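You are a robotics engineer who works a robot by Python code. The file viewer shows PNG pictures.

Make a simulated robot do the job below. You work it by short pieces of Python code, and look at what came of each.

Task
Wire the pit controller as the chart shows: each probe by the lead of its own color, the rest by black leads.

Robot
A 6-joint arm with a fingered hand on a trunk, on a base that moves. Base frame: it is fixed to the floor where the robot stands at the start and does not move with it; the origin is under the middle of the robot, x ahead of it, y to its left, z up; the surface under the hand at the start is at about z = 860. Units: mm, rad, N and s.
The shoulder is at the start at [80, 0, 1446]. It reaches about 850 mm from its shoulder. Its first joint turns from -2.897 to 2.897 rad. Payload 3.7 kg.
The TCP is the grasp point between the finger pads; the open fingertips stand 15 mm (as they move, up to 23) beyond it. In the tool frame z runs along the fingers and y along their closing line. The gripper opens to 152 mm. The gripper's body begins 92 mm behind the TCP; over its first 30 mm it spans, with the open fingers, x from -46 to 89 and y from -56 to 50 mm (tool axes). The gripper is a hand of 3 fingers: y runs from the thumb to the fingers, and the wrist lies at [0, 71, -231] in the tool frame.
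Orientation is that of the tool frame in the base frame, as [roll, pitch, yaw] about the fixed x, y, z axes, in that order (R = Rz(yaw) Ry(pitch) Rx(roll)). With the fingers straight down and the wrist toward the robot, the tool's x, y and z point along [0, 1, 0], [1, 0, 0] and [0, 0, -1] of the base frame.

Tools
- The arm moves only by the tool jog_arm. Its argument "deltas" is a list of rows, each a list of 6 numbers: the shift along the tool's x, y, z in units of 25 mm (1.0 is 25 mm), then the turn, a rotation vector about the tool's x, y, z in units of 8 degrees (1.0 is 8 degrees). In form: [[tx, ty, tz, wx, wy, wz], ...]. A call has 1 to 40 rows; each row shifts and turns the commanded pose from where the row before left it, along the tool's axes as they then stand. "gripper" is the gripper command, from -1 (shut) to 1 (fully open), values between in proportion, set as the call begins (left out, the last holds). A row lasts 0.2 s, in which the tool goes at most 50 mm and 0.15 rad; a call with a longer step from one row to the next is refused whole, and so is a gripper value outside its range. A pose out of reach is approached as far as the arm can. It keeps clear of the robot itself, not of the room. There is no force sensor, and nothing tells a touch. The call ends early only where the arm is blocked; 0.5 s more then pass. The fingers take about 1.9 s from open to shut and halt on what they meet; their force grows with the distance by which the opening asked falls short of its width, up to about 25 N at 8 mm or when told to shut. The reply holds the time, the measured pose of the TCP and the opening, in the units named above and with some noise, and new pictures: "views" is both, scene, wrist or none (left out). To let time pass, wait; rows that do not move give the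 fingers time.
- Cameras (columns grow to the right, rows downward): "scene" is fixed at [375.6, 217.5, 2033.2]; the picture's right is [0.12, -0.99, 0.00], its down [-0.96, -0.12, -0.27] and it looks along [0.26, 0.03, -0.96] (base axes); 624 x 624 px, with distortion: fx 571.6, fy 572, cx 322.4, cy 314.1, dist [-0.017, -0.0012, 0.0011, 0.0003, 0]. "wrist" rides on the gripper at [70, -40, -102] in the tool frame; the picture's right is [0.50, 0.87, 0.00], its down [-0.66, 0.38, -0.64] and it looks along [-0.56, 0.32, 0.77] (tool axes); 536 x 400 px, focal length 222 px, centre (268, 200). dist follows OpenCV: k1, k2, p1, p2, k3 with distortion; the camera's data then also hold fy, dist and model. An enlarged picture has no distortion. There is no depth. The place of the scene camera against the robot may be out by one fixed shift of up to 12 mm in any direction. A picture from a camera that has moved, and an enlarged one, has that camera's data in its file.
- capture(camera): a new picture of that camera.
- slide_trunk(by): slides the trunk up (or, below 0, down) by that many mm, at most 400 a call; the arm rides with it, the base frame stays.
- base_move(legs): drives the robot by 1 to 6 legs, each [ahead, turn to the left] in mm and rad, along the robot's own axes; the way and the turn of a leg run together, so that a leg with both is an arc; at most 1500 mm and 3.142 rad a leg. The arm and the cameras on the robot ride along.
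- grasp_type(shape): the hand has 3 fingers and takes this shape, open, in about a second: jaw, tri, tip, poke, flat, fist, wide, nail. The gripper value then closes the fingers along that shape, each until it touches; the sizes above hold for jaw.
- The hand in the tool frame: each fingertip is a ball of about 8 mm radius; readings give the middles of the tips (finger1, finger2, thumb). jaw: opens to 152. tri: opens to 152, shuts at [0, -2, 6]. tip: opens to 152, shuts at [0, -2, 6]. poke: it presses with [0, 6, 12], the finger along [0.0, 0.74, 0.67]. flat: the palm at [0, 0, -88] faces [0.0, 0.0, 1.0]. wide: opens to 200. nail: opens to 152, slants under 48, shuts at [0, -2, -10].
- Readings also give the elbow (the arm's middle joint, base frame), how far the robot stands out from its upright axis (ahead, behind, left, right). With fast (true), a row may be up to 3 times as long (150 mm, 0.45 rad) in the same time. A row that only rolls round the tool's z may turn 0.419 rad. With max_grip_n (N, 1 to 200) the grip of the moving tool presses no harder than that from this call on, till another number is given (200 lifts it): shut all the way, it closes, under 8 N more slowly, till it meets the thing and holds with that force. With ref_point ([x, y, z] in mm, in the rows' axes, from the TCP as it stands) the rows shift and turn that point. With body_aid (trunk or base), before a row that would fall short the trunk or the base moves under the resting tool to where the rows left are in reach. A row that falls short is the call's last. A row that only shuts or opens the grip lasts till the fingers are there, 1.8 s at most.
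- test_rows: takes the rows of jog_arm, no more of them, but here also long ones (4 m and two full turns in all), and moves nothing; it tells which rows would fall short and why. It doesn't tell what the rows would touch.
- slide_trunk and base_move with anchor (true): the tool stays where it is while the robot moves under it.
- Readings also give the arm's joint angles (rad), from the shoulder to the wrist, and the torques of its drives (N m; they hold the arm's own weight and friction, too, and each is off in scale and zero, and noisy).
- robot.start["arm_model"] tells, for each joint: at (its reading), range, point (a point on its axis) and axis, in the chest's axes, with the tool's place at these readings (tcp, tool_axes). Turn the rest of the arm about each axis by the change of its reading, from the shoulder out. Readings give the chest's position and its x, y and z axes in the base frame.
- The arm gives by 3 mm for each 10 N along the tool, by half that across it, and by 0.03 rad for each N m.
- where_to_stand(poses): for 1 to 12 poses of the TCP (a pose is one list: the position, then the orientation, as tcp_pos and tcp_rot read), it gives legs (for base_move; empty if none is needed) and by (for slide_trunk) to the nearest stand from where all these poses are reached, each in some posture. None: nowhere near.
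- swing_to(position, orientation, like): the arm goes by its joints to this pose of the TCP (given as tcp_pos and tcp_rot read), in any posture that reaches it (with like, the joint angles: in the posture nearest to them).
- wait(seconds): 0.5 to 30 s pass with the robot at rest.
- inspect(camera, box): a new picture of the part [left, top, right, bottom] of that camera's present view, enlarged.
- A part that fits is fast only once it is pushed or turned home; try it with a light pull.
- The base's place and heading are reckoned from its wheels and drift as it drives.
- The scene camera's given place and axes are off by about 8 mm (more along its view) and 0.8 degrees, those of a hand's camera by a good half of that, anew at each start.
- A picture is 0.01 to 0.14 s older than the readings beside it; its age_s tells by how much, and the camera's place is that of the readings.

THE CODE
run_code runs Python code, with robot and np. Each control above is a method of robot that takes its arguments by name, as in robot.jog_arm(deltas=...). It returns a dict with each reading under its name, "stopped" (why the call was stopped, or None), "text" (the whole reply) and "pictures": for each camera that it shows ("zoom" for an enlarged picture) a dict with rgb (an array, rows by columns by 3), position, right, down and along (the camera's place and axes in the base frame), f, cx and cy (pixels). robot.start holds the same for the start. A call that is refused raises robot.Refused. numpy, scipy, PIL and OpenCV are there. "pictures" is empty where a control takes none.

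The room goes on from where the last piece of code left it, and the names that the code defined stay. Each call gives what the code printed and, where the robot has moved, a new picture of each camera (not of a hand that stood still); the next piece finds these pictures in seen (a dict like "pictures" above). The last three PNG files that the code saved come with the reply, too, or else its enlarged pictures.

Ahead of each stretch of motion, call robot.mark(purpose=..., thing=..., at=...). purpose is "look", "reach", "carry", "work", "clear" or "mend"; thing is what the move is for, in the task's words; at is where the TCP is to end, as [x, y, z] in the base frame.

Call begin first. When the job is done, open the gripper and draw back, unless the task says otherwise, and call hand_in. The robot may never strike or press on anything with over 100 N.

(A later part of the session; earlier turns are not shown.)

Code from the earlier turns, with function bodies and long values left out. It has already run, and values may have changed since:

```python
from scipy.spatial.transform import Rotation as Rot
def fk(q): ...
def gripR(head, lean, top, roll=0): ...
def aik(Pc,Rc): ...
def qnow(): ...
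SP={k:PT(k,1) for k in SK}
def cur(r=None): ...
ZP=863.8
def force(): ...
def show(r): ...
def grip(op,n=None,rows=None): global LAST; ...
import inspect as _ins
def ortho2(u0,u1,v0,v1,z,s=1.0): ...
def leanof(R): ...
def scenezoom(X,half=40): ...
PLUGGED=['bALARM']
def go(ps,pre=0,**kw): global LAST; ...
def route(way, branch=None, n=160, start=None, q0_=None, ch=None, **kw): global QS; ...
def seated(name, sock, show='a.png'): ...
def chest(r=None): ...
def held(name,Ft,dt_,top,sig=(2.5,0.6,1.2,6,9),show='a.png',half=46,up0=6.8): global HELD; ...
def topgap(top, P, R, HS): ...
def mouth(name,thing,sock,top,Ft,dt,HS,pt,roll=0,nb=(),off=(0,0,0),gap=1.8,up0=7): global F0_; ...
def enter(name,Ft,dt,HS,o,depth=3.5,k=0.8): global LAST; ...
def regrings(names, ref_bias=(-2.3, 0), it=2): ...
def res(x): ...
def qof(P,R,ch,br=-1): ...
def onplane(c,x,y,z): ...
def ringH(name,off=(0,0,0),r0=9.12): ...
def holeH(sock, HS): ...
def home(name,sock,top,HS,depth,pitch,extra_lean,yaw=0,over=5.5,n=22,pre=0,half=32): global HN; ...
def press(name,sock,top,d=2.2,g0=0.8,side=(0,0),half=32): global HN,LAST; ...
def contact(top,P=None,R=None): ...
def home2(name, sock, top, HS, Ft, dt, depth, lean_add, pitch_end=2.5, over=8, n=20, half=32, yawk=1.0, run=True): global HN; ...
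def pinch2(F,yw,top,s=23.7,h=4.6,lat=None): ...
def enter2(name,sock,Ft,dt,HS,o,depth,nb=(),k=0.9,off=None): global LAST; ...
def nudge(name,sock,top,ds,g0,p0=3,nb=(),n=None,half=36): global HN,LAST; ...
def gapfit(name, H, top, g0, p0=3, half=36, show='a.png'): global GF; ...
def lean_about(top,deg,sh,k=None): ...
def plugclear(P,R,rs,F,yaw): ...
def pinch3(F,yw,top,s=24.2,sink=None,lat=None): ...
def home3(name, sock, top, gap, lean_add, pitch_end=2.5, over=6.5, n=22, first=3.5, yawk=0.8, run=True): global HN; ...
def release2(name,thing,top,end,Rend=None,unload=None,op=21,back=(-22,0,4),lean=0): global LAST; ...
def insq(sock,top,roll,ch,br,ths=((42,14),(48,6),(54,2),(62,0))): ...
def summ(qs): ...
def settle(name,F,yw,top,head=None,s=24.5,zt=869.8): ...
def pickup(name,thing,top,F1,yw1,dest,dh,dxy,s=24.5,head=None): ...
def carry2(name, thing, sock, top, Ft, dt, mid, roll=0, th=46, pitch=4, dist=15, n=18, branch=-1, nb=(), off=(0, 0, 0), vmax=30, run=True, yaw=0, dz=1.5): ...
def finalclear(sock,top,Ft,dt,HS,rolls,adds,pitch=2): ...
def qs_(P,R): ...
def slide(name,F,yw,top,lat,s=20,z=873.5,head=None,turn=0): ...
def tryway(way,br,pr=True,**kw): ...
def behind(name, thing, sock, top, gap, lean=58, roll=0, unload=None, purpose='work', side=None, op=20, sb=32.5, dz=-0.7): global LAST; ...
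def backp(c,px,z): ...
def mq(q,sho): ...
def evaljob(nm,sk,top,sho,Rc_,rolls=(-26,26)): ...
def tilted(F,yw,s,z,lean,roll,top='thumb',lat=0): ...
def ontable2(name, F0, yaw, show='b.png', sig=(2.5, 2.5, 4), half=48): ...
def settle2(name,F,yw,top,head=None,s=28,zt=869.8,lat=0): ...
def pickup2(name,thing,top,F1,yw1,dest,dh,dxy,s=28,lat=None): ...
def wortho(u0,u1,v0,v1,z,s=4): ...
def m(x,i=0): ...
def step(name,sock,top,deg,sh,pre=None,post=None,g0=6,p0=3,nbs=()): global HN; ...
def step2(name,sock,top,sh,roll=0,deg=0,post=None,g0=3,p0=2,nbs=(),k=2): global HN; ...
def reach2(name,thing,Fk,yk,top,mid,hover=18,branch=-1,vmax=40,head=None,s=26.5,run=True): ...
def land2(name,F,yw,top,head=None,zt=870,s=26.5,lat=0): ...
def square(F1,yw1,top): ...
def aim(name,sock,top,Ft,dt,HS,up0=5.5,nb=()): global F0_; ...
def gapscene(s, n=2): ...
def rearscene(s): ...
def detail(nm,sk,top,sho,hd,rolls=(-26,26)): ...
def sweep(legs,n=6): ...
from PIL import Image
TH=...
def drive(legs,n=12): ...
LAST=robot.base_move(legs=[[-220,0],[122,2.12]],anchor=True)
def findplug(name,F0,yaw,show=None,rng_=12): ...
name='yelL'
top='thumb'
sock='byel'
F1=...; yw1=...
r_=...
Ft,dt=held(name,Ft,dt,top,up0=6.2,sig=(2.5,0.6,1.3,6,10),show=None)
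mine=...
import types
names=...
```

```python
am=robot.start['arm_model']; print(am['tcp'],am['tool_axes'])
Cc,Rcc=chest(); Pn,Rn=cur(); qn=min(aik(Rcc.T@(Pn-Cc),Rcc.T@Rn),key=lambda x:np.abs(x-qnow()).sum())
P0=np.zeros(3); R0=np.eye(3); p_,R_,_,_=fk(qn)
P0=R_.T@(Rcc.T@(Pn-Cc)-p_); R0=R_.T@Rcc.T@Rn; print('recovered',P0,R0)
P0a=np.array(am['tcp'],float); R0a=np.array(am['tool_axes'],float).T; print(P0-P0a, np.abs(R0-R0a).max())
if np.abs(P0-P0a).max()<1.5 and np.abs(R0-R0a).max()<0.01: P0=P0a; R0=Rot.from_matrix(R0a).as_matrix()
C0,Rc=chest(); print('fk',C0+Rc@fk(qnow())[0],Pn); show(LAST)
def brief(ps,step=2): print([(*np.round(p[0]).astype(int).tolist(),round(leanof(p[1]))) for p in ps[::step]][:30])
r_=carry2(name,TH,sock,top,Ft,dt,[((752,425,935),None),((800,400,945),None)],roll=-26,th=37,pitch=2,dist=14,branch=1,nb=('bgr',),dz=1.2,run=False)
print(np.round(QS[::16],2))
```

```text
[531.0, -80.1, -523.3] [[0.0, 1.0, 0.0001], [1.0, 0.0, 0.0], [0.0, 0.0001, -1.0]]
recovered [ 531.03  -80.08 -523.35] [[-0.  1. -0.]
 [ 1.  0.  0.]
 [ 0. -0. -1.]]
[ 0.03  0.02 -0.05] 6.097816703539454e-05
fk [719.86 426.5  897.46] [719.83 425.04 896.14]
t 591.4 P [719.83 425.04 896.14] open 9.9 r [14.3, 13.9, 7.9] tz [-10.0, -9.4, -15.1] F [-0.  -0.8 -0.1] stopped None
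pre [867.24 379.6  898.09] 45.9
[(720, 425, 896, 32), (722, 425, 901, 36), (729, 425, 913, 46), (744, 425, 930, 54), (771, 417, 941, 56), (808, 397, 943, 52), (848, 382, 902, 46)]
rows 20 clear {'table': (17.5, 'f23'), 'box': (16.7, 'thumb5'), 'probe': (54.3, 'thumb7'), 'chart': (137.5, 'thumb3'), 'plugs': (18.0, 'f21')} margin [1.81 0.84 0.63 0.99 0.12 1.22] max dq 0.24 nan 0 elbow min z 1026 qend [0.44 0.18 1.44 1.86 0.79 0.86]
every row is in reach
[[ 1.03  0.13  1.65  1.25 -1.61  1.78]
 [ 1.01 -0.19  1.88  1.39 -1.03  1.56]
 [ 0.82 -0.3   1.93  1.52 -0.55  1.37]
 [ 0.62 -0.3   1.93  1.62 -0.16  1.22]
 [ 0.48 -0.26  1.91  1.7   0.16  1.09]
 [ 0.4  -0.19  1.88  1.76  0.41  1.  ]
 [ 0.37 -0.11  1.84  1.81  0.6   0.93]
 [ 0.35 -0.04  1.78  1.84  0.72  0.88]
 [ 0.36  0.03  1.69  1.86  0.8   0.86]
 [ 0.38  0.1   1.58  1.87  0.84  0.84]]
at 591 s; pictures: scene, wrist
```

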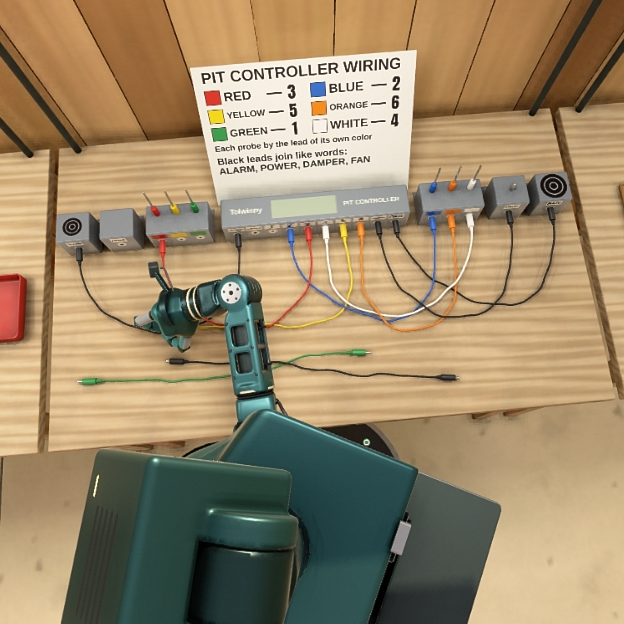

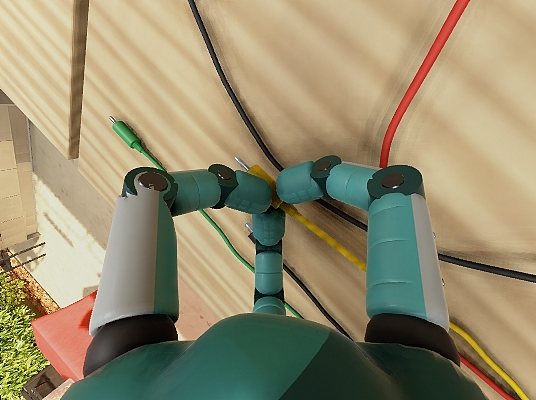

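```python
r_=carry2(name,TH,sock,top,Ft,dt,[((756,425,934),None),((805,399,945),None)],roll=-26,th=37,pitch=2,dist=16,branch=1,nb=('bgr',),dz=1.2,n=14,run=True)
if r_: Ft,dt,HS=r_; print(HS-SP[sock])
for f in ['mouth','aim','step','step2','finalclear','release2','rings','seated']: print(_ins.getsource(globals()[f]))
```

```text
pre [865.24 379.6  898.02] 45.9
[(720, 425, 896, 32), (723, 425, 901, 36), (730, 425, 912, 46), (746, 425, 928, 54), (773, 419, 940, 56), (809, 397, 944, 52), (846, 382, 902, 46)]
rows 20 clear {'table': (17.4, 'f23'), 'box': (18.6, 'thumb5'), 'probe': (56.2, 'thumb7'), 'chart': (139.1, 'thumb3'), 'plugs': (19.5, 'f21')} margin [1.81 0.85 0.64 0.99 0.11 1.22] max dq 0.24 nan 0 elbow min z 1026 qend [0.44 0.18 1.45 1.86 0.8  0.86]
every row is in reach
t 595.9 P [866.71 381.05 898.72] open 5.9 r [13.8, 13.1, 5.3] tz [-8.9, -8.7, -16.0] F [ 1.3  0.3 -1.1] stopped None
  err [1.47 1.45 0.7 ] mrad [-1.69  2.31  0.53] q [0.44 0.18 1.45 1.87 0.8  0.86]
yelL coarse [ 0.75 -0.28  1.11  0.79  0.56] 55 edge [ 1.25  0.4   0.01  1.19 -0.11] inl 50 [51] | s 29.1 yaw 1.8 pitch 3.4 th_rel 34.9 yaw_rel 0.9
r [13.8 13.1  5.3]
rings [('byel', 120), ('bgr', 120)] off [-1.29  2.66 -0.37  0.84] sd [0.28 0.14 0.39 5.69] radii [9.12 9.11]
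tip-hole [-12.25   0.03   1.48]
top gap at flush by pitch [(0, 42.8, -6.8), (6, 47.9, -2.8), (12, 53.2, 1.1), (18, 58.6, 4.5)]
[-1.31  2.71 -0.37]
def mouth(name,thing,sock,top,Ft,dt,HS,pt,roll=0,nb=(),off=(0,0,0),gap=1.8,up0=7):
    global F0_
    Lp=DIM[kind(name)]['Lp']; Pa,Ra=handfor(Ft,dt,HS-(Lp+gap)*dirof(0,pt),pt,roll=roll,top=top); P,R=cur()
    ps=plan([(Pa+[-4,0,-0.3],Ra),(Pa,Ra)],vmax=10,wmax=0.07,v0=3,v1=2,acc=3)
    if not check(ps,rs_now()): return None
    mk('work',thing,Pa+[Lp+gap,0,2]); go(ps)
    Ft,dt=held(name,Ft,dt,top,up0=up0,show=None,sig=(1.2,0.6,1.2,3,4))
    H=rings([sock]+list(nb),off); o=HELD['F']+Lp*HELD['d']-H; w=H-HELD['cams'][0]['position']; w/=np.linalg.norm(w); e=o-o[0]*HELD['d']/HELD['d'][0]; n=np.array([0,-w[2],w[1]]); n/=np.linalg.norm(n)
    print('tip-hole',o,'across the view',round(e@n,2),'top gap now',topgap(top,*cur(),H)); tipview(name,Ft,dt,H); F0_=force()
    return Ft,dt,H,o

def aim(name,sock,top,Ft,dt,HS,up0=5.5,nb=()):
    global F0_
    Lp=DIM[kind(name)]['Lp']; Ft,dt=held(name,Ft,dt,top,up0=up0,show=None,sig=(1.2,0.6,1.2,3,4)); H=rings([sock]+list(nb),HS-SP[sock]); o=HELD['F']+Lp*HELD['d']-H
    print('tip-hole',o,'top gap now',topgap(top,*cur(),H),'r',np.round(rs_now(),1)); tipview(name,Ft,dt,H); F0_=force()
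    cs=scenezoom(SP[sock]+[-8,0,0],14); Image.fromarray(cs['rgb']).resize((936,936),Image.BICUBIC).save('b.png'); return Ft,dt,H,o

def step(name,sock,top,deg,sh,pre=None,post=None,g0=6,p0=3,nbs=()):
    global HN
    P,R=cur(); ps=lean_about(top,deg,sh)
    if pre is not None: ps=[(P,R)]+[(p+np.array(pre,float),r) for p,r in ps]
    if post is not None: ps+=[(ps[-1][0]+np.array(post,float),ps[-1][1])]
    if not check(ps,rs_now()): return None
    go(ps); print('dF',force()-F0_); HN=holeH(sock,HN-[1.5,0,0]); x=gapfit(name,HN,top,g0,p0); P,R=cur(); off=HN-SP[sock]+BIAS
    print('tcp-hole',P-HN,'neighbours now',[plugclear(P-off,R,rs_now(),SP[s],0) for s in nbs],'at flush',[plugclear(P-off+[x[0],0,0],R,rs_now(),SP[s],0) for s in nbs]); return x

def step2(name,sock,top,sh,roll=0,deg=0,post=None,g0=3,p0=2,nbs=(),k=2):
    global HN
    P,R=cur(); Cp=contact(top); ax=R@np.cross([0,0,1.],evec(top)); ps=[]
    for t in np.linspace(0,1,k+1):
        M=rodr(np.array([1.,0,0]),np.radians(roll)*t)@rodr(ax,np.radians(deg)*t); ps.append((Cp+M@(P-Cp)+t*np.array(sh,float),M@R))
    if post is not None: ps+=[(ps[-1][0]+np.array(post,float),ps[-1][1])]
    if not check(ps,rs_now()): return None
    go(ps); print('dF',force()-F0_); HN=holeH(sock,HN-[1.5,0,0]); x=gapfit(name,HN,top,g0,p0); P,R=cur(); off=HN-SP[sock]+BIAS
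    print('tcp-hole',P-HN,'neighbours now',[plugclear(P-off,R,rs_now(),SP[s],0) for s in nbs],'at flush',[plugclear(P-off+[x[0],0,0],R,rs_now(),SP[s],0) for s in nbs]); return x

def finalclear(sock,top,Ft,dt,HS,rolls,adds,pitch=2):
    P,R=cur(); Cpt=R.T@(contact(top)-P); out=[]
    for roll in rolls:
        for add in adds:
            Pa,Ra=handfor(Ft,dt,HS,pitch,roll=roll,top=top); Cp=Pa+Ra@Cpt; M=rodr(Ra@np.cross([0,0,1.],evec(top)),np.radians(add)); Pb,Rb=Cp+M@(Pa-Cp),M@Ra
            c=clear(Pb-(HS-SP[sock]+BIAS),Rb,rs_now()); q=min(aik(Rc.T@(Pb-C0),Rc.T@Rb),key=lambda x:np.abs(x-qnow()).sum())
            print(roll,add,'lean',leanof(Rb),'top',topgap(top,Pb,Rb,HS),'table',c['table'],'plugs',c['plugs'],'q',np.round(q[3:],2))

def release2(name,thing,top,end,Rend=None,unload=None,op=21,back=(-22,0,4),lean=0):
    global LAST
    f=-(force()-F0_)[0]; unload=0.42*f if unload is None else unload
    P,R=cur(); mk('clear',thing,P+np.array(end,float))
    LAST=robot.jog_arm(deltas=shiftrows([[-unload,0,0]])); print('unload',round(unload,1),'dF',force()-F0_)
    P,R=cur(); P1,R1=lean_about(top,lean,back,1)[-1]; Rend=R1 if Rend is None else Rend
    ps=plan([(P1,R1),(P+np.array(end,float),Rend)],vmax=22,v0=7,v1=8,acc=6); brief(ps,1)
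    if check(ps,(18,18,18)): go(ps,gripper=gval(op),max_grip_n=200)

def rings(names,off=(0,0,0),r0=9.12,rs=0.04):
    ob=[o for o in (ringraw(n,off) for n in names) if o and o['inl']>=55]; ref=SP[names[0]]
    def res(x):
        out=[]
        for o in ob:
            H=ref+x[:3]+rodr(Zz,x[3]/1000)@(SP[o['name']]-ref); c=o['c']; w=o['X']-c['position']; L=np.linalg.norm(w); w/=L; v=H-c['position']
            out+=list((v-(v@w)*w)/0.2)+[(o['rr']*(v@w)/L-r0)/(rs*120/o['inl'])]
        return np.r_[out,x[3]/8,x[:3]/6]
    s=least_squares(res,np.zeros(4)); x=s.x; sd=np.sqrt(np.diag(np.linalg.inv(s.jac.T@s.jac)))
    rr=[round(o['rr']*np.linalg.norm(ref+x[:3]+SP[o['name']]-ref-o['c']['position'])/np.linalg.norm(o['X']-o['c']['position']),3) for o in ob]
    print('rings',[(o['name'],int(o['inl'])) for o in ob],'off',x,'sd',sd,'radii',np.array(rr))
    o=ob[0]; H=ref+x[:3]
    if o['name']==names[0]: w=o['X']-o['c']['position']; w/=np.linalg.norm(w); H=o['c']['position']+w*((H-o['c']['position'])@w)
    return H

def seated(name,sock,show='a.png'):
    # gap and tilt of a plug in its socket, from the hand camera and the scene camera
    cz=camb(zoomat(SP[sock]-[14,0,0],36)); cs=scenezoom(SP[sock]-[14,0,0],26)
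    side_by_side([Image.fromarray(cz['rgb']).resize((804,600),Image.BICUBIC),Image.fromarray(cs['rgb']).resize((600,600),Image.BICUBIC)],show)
at 596 s; pictures: scene, wrist, a.png
```

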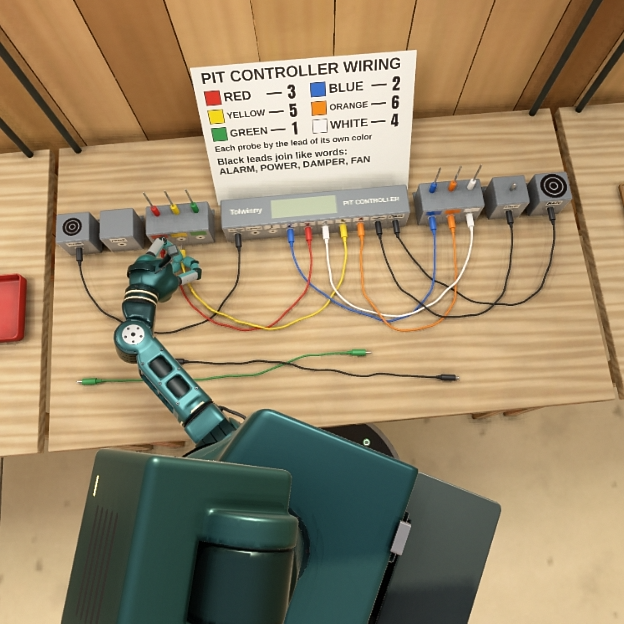

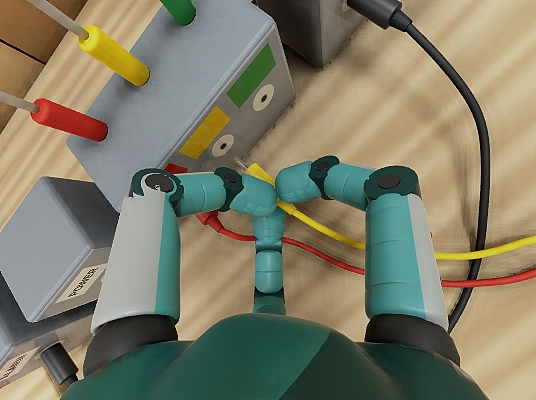

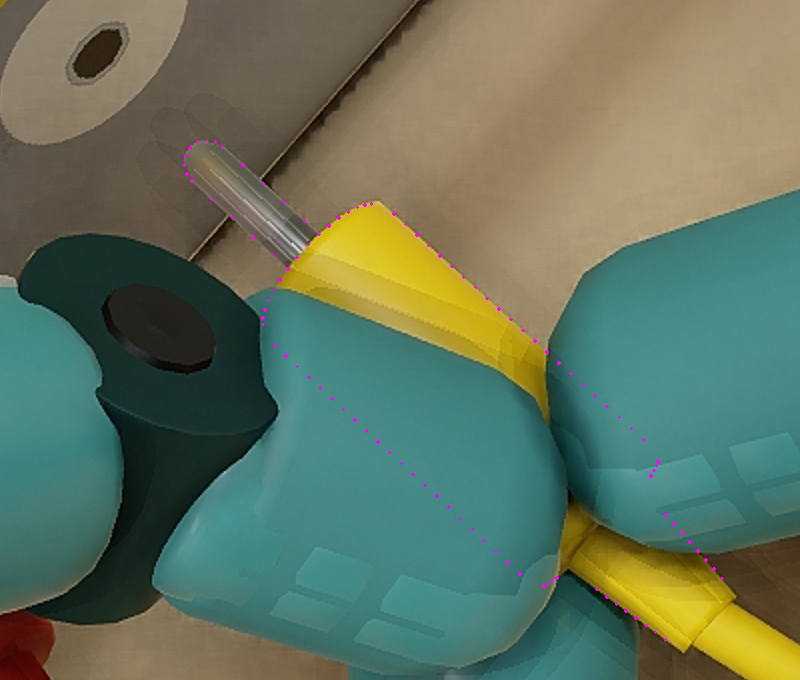

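```python
finalclear(sock,top,Ft,dt,HS,(-30,-26,-22,-18),(0,6,12,16),pitch=1.5)
```

```text
-30 0 lean 46.3 top -6.3 table (17.8, 'f23') plugs (2.1, 'f24') q [1.85 0.82 0.83]
-30 6 lean 50.8 top -1.1 table (14.2, 'f27') plugs (4.9, 'f24') q [1.69 0.75 0.98]
-30 12 lean 55.4 top 3.7 table (9.7, 'f27') plugs (7.6, 'f24') q [1.48 0.69 1.17]
-30 16 lean 58.7 top 6.4 table (6.6, 'f27') plugs (9.4, 'f22') q [1.32 0.67 1.33]
-26 0 lean 44.1 top -5.8 table (19.8, 'f23') plugs (0.5, 'f24') q [1.9  0.8  0.84]
-26 6 lean 48.9 top -1.1 table (17.8, 'f27') plugs (3.1, 'f24') q [1.73 0.72 1.  ]
-26 12 lean 53.8 top 3.7 table (13.1, 'f27') plugs (5.7, 'f24') q [1.51 0.67 1.21]
-26 16 lean 57.2 top 6.4 table (9.9, 'f27') plugs (7.4, 'f24') q [1.34 0.66 1.37]
-22 0 lean 42.1 top -5.7 table (21.8, 'f23') plugs (-0.7, 'f24') q [1.95 0.77 0.85]
-22 6 lean 47.1 top -0.9 table (19.7, 'f23') plugs (1.6, 'f24') q [1.77 0.7  1.02]
-22 12 lean 52.4 top 3.7 table (16.6, 'f27') plugs (3.9, 'f24') q [1.53 0.65 1.25]
-22 16 lean 55.9 top 6.4 table (13.3, 'f27') plugs (5.6, 'f24') q [1.36 0.64 1.42]
-18 0 lean 40.3 top -5.5 table (23.8, 'f23') plugs (-1.4, 'f24') q [2.   0.75 0.86]
-18 6 lean 45.7 top -0.6 table (21.7, 'f23') plugs (0.4, 'f24') q [1.81 0.68 1.05]
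-18 12 lean 51.1 top 3.8 table (19.5, 'f23') plugs (2.4, 'f24') q [1.56 0.63 1.29]
-18 16 lean 54.8 top 6.4 table (16.8, 'f27') plugs (3.9, 'f24') q [1.37 0.63 1.47]
at 596 s; pictures: none, as the robot has not moved
```

```python
r_=mouth(name,TH,sock,top,Ft,dt,HS,4,roll=-26,nb=('bgr',),off=HS-SP[sock],up0=6,gap=2.6)
if r_: Ft,dt,HS,o=r_
cs=scenezoom(SP[sock]+[-8,0,0],14); Image.fromarray(cs['rgb']).resize((936,936),Image.BICUBIC).save('b.png')
```

```text
rows 3 clear {'table': (16.3, 'f23'), 'box': (8.3, 'thumb5'), 'probe': (45.2, 'thumb7'), 'chart': (132.5, 'thumb3'), 'plugs': (9.4, 'f22')} margin [2.42 1.34 1.12 0.99 0.14 2.08] max dq 0.05 nan 0 elbow min z 1040 qend [0.44 0.23 1.37 1.82 0.81 0.92]
every row is in reach
t 596.8 P [876.25 381.57 895.63] open 5.7 r [13.8, 13.1, 4.7] tz [-8.9, -8.7, -15.6] F [-2.3 -0.   0.1] stopped None
  err [-0.12 -0.44 -1.09] mrad [2.92 1.39 3.36] q [0.44 0.22 1.38 1.82 0.81 0.92]
yelL coarse [-0.05  0.21  1.04  1.07 -0.78] 61 edge [-0.06  0.4   0.43 -0.47  1.84] inl 49 [51] | s 28.8 yaw 0.6 pitch 5.8 th_rel 33.0 yaw_rel 0.4
rings [('byel', 113), ('bgr', 120)] off [-1.86  2.4  -1.55  1.82] sd [0.27 0.14 0.39 5.63] radii [9.12 9.11]
tip-hole [-2.3   0.23  1.27] across the view 0.42 top gap now 11.3
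at 597 s; pictures: scene, wrist, a.png, b.png
```

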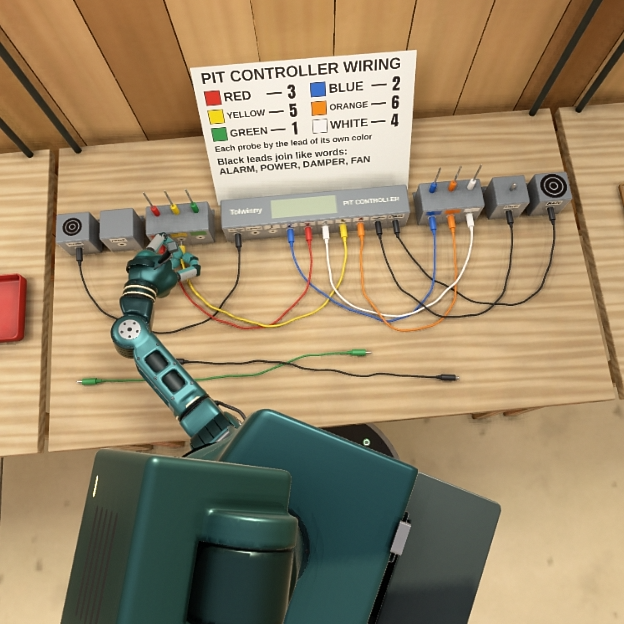

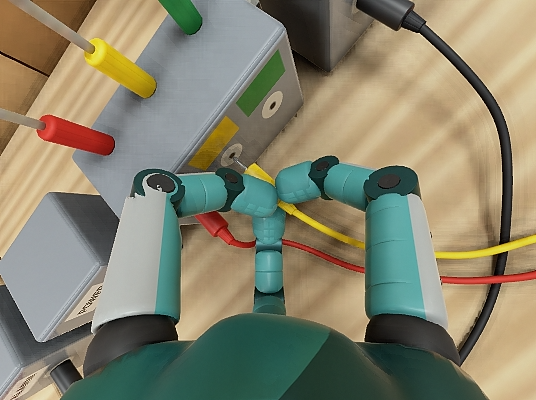

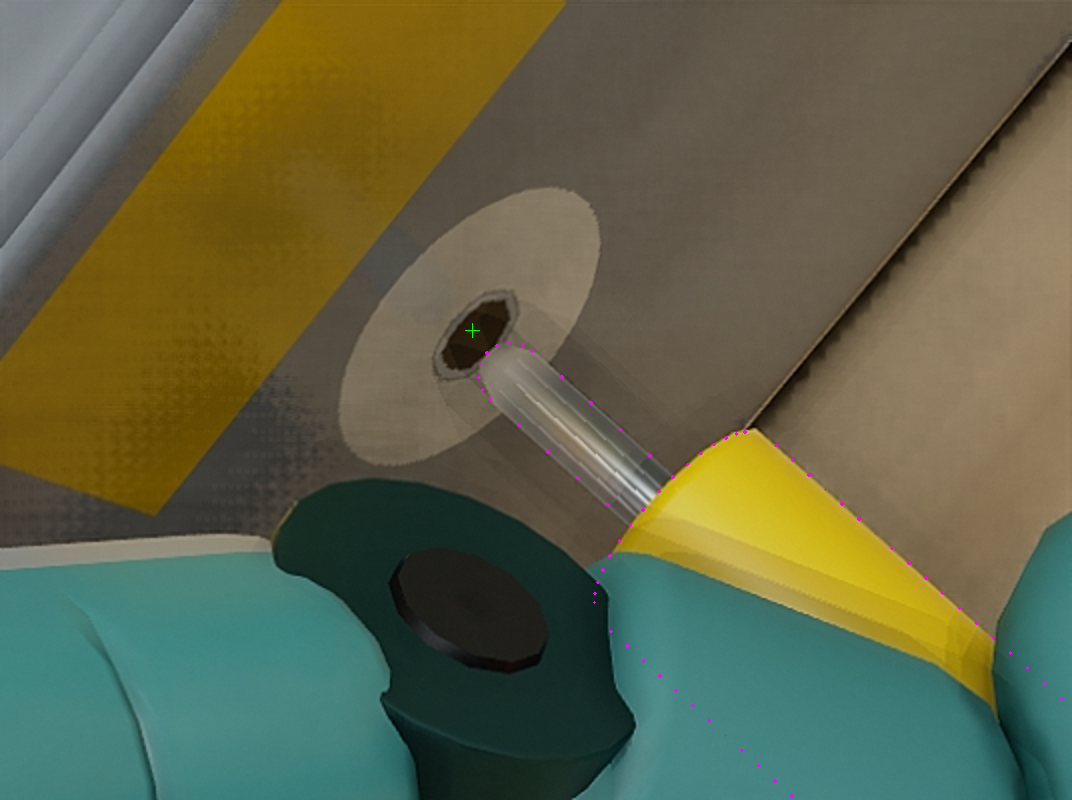

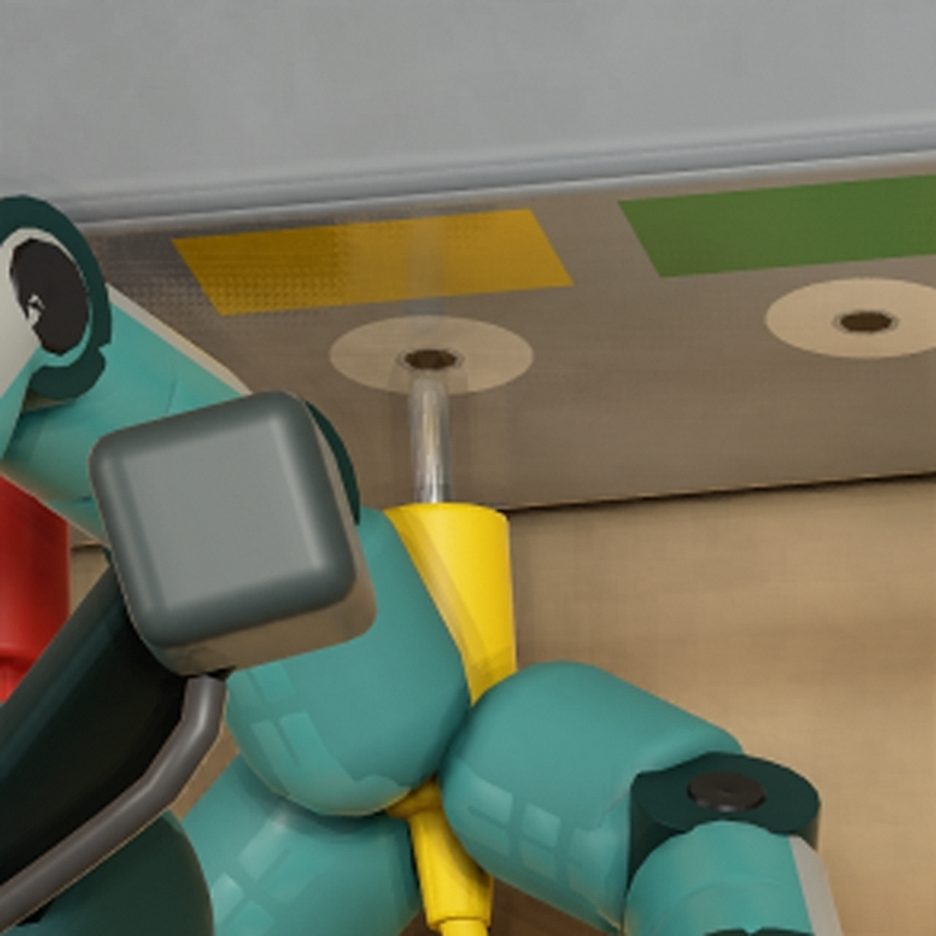

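```python
HN=HS; x=step(name,sock,top,1.5,[7,0,0.3],pre=[0,-0.2,-1.2],post=[0.6,0,1.5],g0=8,p0=4,nbs=('bred',))
```

```text
rows 4 clear {'table': (14.1, 'f23'), 'box': (2.4, 'thumb5'), 'probe': (39.8, 'thumb7'), 'chart': (127.2, 'thumb3'), 'plugs': (6.4, 'f22')} margin [2.41 1.37 1.19 1.04 0.15 2.03] max dq 0.02 nan 0 elbow min z 1044 qend [0.46 0.23 1.35 1.78 0.78 0.97]
every row is in reach
t 598.0 P [883.64 379.27 895.58] open 5.7 r [13.8, 13.1, 4.7] tz [-8.9, -8.7, -15.6] F [-4.   0.3 -1.7] stopped None
  err [-0.1  -2.13 -0.68] mrad [-1.79 -1.04  1.93] q [0.45 0.22 1.35 1.77 0.78 0.96]
dF [-1.7   0.27 -1.71]
ring inl 91 r 9.05 moved [ 3.68 -2.19  0.91]
yelL gap 10.6 yaw 0.4 pitch 7.8 43 [43] tips [[-28.9, -8.9, 11.5], [-29.0, 11.5, 1.4], [-22.9, 6.7, 17.1]] top gap 7.4 lean 47.4
tcp-hole [-29.14   0.05  -0.85] neighbours now [(9.6, 'f22')] at flush [(3.7, 'f24')]
at 598 s; pictures: scene, wrist, a.png
```

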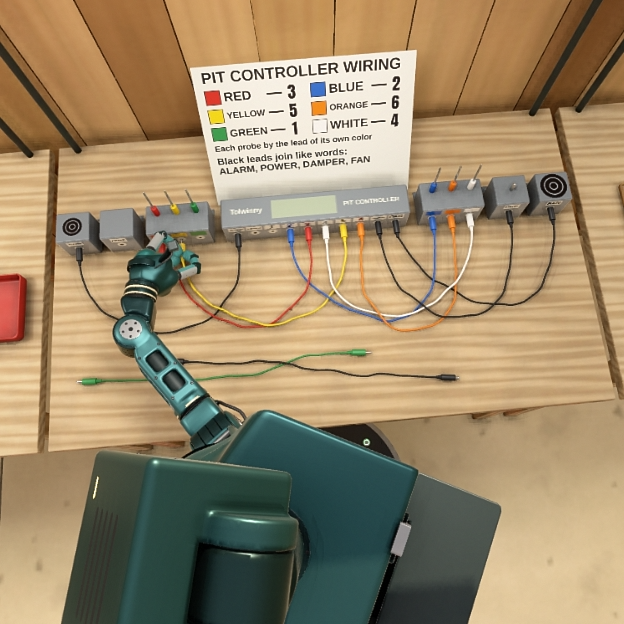

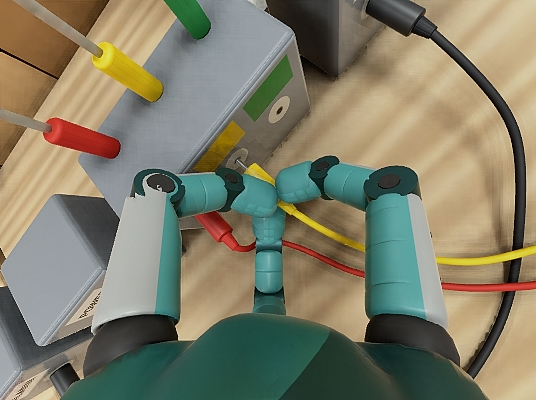

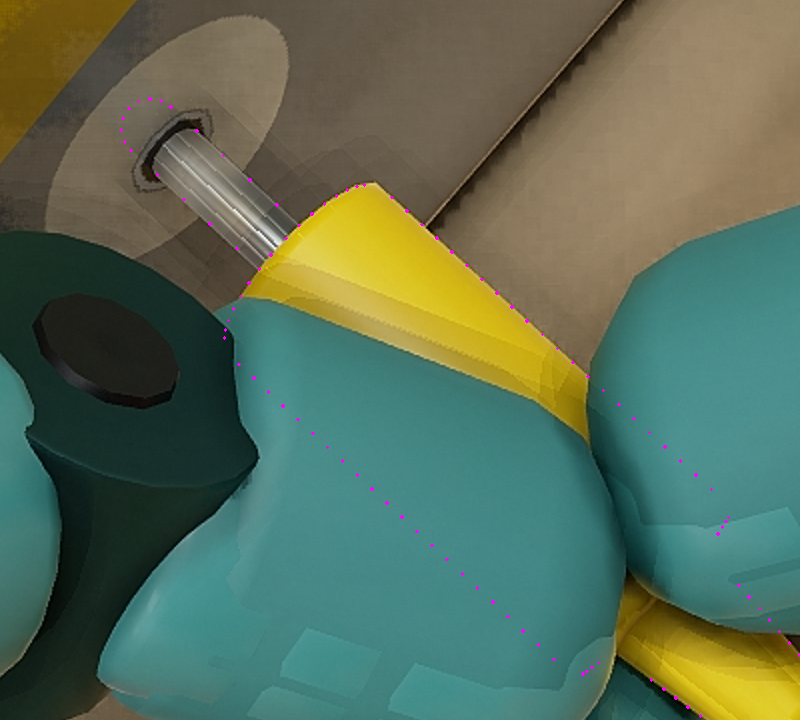

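```python
_go=go
def go18(ps,**kw): return _go(ps,**{**dict(max_grip_n=18),**kw})
go=go18
try: x=step(name,sock,top,5,[2.5,0,3.8],g0=8,p0=3,nbs=('bred',))
finally: go=_go
```

```text
rows 2 clear {'table': (14.9, 'f23'), 'box': (2.6, 'thumb5'), 'probe': (40.4, 'thumb7'), 'chart': (126.0, 'thumb3'), 'plugs': (6.5, 'f23')} margin [2.4  1.35 1.22 1.09 0.19 1.9 ] max dq 0.08 nan 0 elbow min z 1041 qend [0.46 0.19 1.34 1.62 0.72 1.1 ]
every row is in reach
t 598.9 P [884.01 381.46 899.41] open 4.0 r [13.8, 14.4, 3.2] tz [-8.9, -8.4, -16.3] F [-3.7  0.2 -4.2] stopped None
  err [-1.78  2.14 -0.06] mrad [ 1.56  1.22 -3.86] q [0.45 0.2  1.34 1.62 0.73 1.1 ]
dF [-1.43  0.2  -4.22]
ring inl 95 r 9.27 moved [ 0.28  1.84 -0.49]
yelL gap 8.4 yaw 0.2 pitch 3.1 42 [43] tips [[-30.3, -9.2, 11.6], [-29.5, 12.6, 0.6], [-27.4, 7.0, 17.4]] top gap 10.9 lean 51.4
tcp-hole [-27.55   0.41   3.47] neighbours now [(7.8, 'f22')] at flush [(3.5, 'f24')]
at 599 s; pictures: scene, wrist, a.png
```

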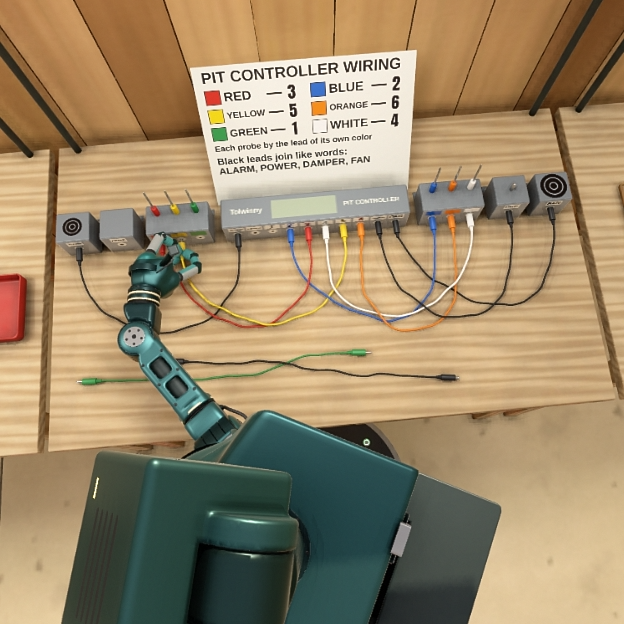

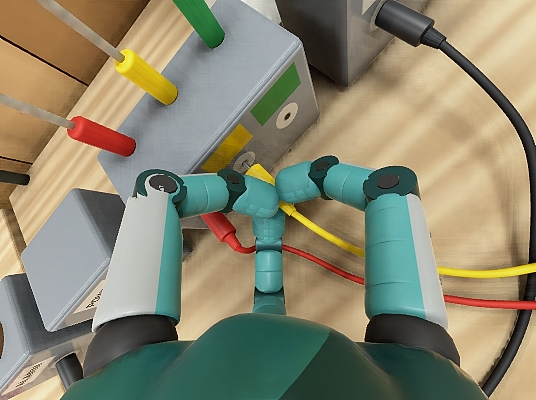

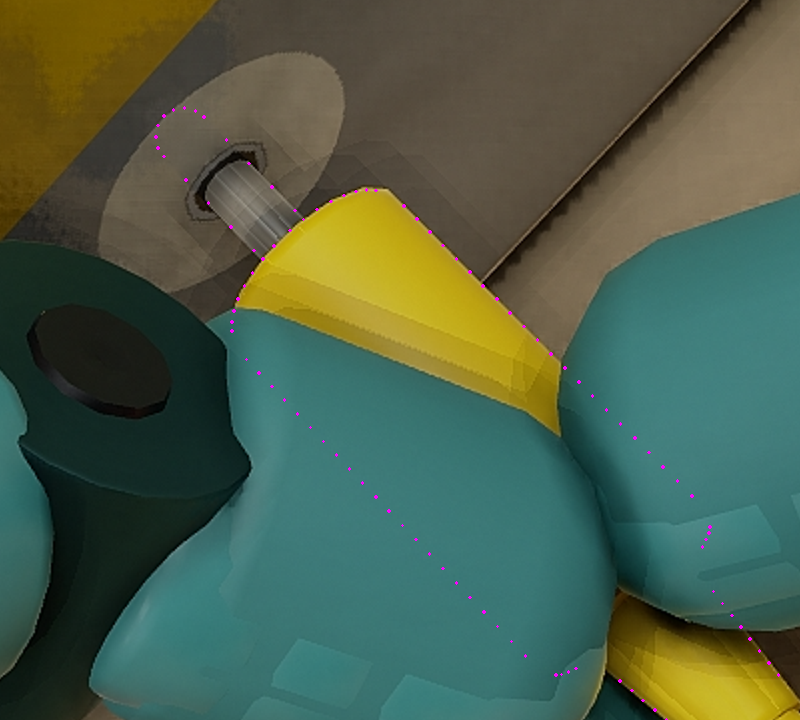

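```python
x=step2(name,sock,top,[7,-0.1,1.2],g0=4,p0=2,nbs=('bred',))
```

```text
rows 2 clear {'table': (15.5, 'f27'), 'box': (1.0, 'thumb5'), 'probe': (38.4, 'thumb7'), 'chart': (124.3, 'thumb3'), 'plugs': (2.7, 'f23')} margin [2.4  1.35 1.22 1.24 0.23 1.9 ] max dq 0.01 nan 0 elbow min z 1041 qend [0.47 0.21 1.32 1.62 0.72 1.1 ]
every row is in reach
t 599.8 P [888.67 382.34 900.49] open 2.9 r [13.8, 14.4, 1.9] tz [-8.9, -8.4, -15.9] F [-7.8 -0.4 -4.2] stopped None
  err [-2.35  0.98 -0.12] mrad [-2.87 -0.69  1.61] q [0.46 0.21 1.33 1.62 0.72 1.1 ]
dF [-5.5  -0.41 -4.22]
ring inl 70 r 9.14 moved [1.88 0.63 0.29]
yelL gap 4.8 yaw -0.3 pitch 1.9 41 [41] tips [[-29.8, -9.3, 11.6], [-28.9, 12.4, 0.5], [-27.8, 6.4, 16.3]] top gap 7.1 lean 51.5
tcp-hole [-23.27   0.66   4.27] neighbours now [(4.9, 'f23')] at flush [(2.5, 'f24')]
at 600 s; pictures: scene, wrist, a.png
```

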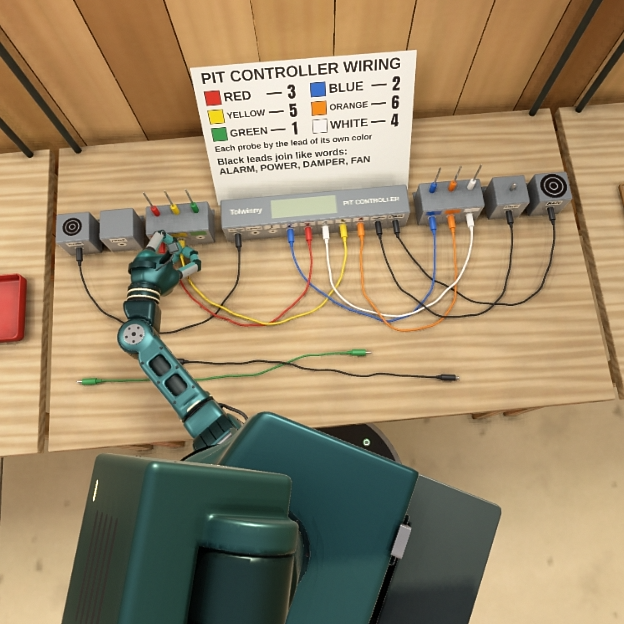

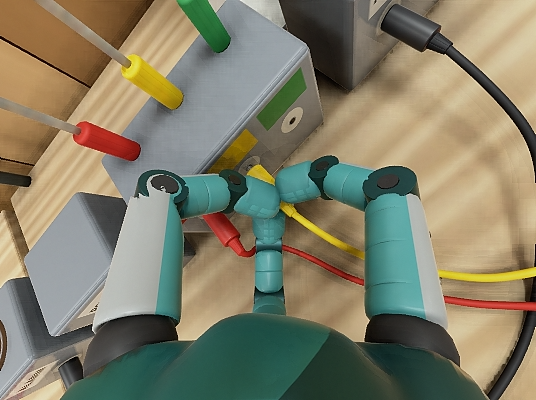

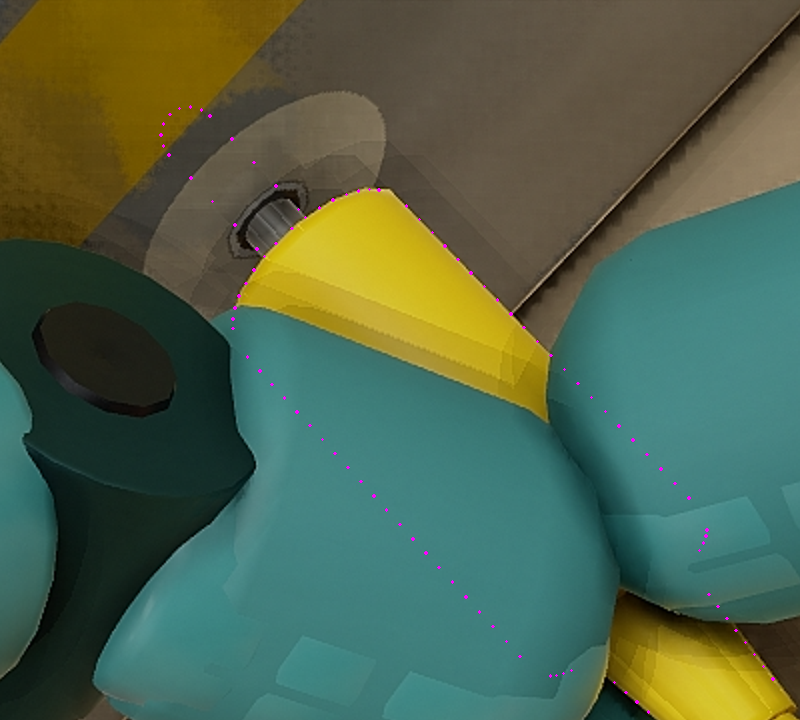

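```python
x=step2(name,sock,top,[8.5,-0.3,0.9],g0=1.5,p0=1,nbs=('bred',))
```

```text
rows 2 clear {'table': (16.4, 'f27'), 'box': (-4.4, 'thumb4'), 'probe': (32.5, 'thumb7'), 'chart': (120.6, 'thumb3'), 'plugs': (-1.4, 'f24')} margin [2.39 1.36 1.24 1.24 0.23 1.9 ] max dq 0.01 nan 0 elbow min z 1041 qend [0.47 0.23 1.3  1.62 0.71 1.1 ]
every row is in reach
t 600.5 P [893.38 382.28 900.66] open 3.1 r [13.8, 14.4, 1.9] tz [-8.9, -8.4, -15.9] F [-15.9  -0.   -3.3] stopped None
  err [-3.79  0.24 -0.74] mrad [1.41 1.29 0.38] q [0.47 0.22 1.31 1.62 0.71 1.1 ]
dF [-13.59  -0.01  -3.34]
ring inl 62 r 9.31 moved [ 0.48 -0.05 -0.53]
yelL gap 0.9 yaw -1.1 pitch 7.3 42 [45] tips [[-26.5, -9.6, 14.8], [-27.0, 12.0, 3.9], [-24.4, 6.0, 19.4]] top gap 1.4 lean 51.4
tcp-hole [-17.54   0.66   4.96] neighbours now [(1.4, 'f24')] at flush [(0.9, 'f24')]
at 600 s; pictures: scene, wrist, a.png
```

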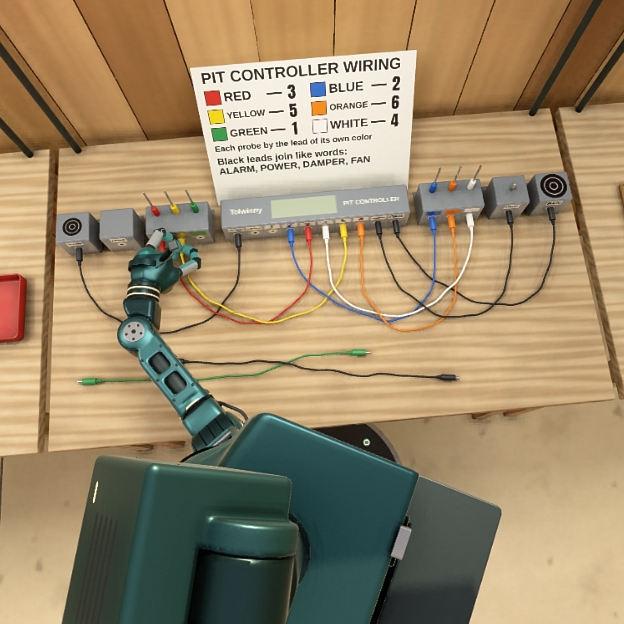

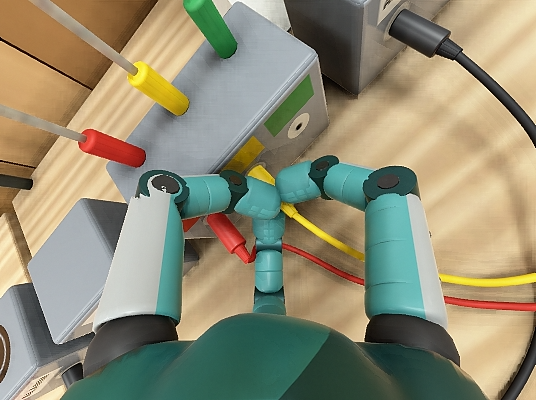

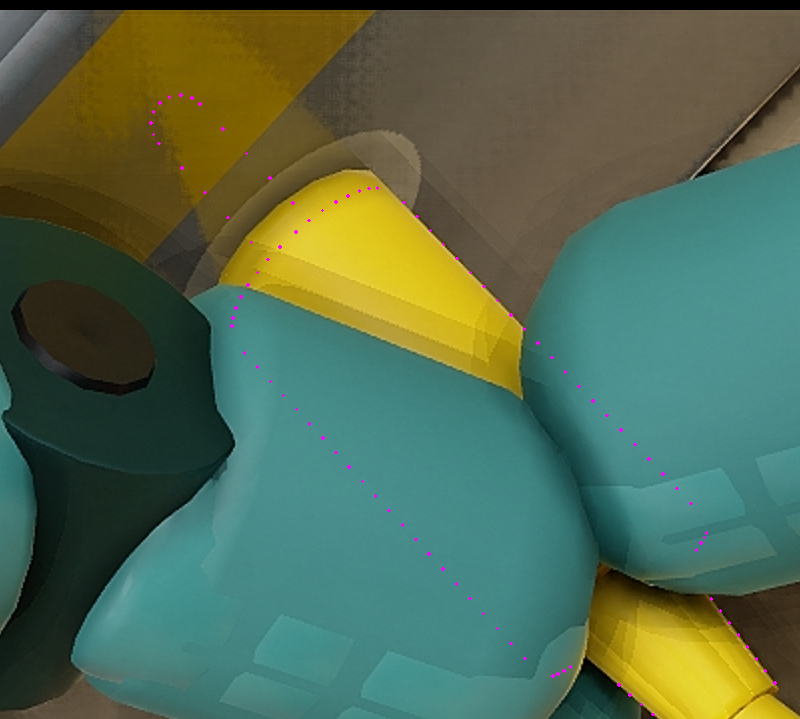

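```python
seated(name,sock)
print(rearscene(sock) if True else None)
```

```text
(array([ 0.42, -0.79,  1.65,  0.1 ,  0.02]), {'n': 28, 'inl': 25, 'sd': array([0.19, 0.72, 2.24, 0.09, 0.15]), 'E': array([[333.1 , 275.77],
       [332.82, 268.95],
       [332.53, 262.13],
       [332.25, 255.32],
       [332.22, 248.51],
       [332.18, 241.7 ],
       [332.31, 234.9 ],
       [332.28, 228.1 ],
       [331.34, 221.29],
       [251.12, 329.47],
       [253.82, 322.65],
       [252.81, 315.78],
       [253.78, 308.94],
       [252.78, 302.07],
       [251.37, 295.2 ],
       [249.22, 288.32],
       [254.41, 206.26],
       [256.58, 204.84],
       [259.4 , 203.87],
       [262.54, 202.1 ],
       [266.35, 201.37],
       [270.46, 200.28],
       [311.34, 201.09],
       [315.53, 201.91],
       [319.23, 203.47],
       [322.55, 204.62],
       [325.19, 206.63],
       [327.33, 208.35]])})
at 600 s; pictures: a.png
```

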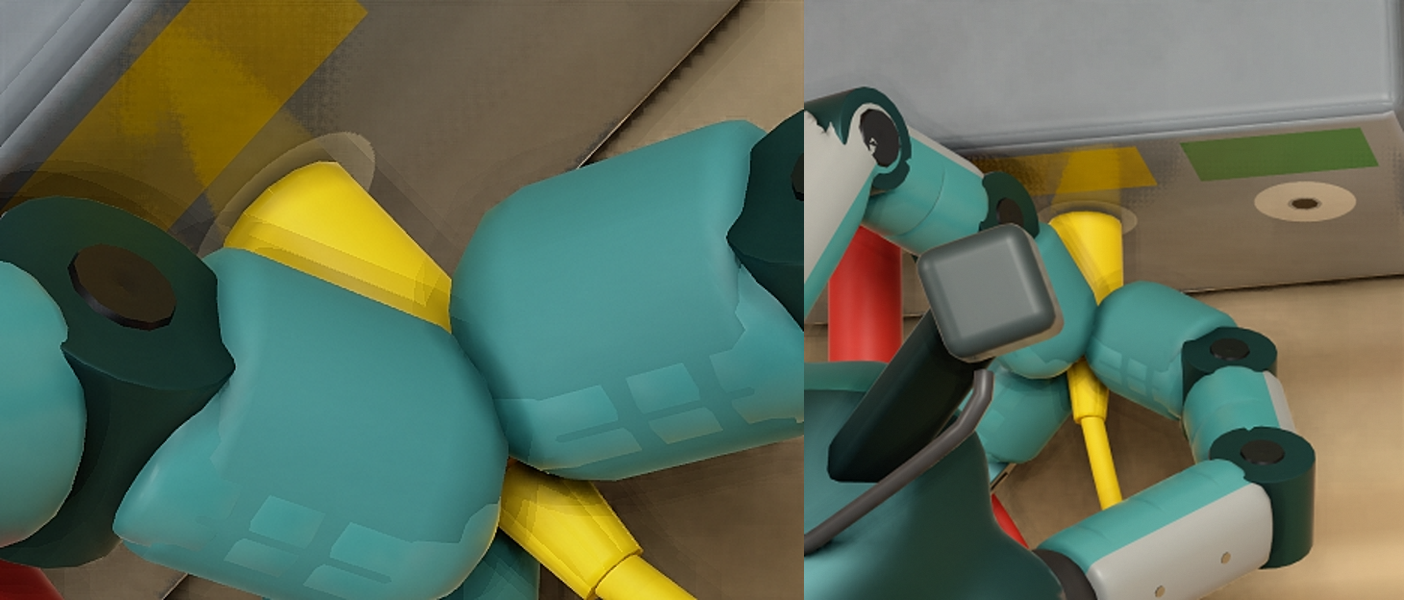

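```python
x=step2(name,sock,top,[1.6,0,0],g0=0.3,p0=0,nbs=('bred',),k=1); print(rearscene(sock)[0])
```

```text
rows 1 clear {'table': (16.7, 'f27'), 'box': (-2.4, 'thumb5'), 'probe': (34.6, 'thumb7'), 'chart': (122.4, 'thumb3'), 'plugs': (0.1, 'f24')} margin [2.39 1.38 1.26 1.24 0.24 1.89] max dq 0.01 nan 0 elbow min z 1044 qend [0.47 0.23 1.3  1.62 0.71 1.11]
every row is in reach
t 600.8 P [893.48 382.18 900.77] open 3.0 r [13.8, 14.4, 1.9] tz [-8.9, -8.4, -15.9] F [-20.9  -0.   -1.6] stopped None
  err [-1.5  -0.1   0.11] mrad [-0.05 -0.25  0.52] q [0.47 0.23 1.3  1.62 0.71 1.11]
dF [-18.62  -0.04  -1.7 ]
ring inl 62 r 9.33 moved [ 1.48 -0.04 -0.01]
yelL gap 0.8 yaw -1.0 pitch 7.2 42 [45] tips [[-26.5, -9.6, 14.9], [-27.0, 12.0, 3.9], [-24.3, 6.0, 19.5]] top gap 1.3 lean 51.4
tcp-hole [-17.42   0.59   5.08] neighbours now [(1.3, 'f24')] at flush [(0.8, 'f24')]
[-0.48 -0.6   1.92  0.12  0.03]
at 601 s; pictures: scene, wrist, a.png
```

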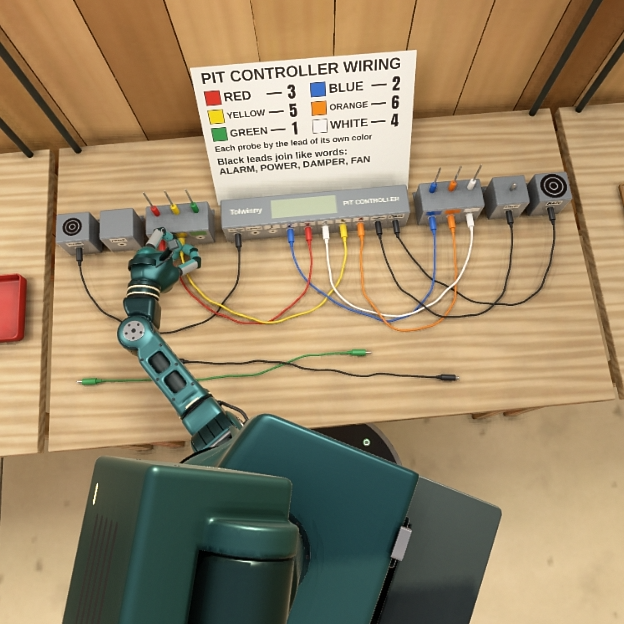

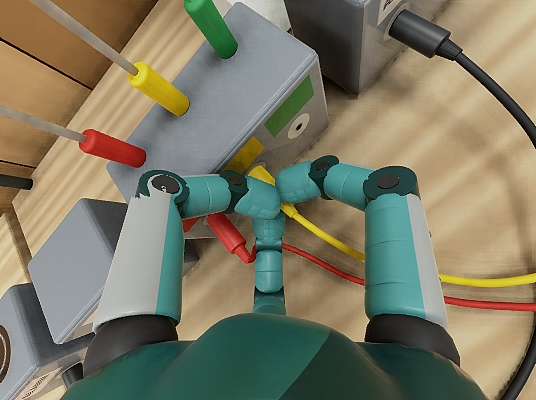

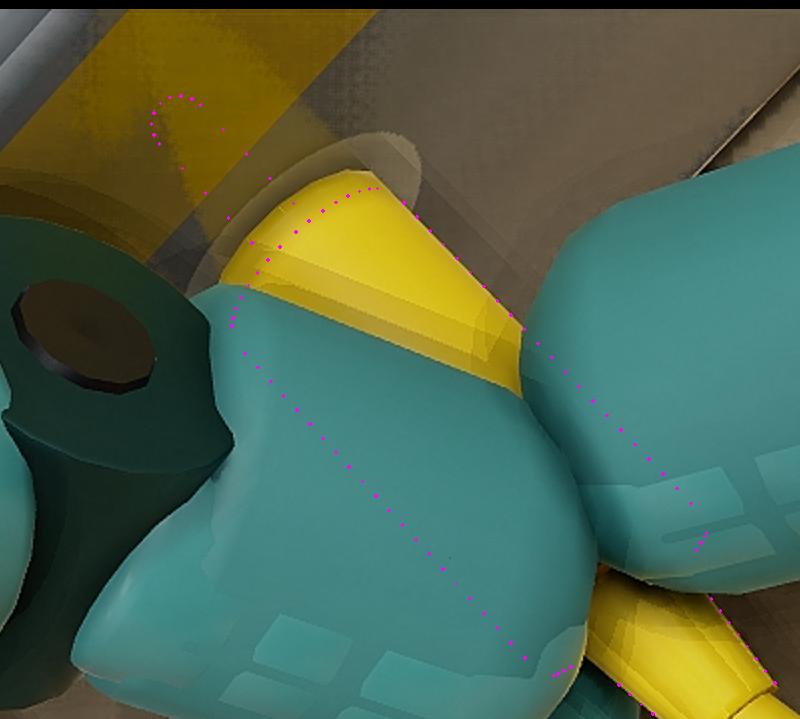

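```python
release2(name,TH,top,[-64,-8,44],gripR(0,48,top,-13),back=(-25,-2,1),op=21,unload=7.5)
PLUGGED.append('byel'); seated(name,sock); print([(s_,np.round(rearscene(s_)[0],1)) for s_ in ('byel','bred')])
ortho2(500,930,-220,700,ZP,1.4).save('b.png')
```

```text
unload 7.5 dF [-0.67 -1.16 -2.89]
[(893, 382, 901, 51), (884, 381, 901, 51), (870, 380, 902, 51), (852, 378, 908, 51), (838, 376, 922, 50), (832, 375, 935, 50), (829, 374, 945, 49)]
rows 6 clear {'table': (15.0, 'f23'), 'box': (-10.0, 'thumb3'), 'probe': (33.7, 'thumb6'), 'chart': (118.5, 'thumb3'), 'plugs': (2.9, 'f22')} margin [2.4  1.12 0.76 1.   0.19 1.9 ] max dq 0.13 nan 0 elbow min z 1026 qend [ 0.44 -0.03  1.81  1.86  0.72  0.99]
every row is in reach
t 603.0 P [832.08 372.83 945.8 ] open 21.0 r [19.5, 20.0, 18.4] tz [-10.4, -10.3, -10.5] F [-0.5 -1.   0.1] stopped None
  err [ 3.26 -1.06  0.93] mrad [ 1.89 -2.33 -2.75] q [ 0.44 -0.03  1.81  1.86  0.71  0.99]
[('byel', array([1.6, 0.1, 1.1, 0.1, 0. ])), ('bred', array([-0.1,  0.4,  0. ,  0.2,  0.1]))]
at 603 s; pictures: scene, wrist, a.png, b.png
```

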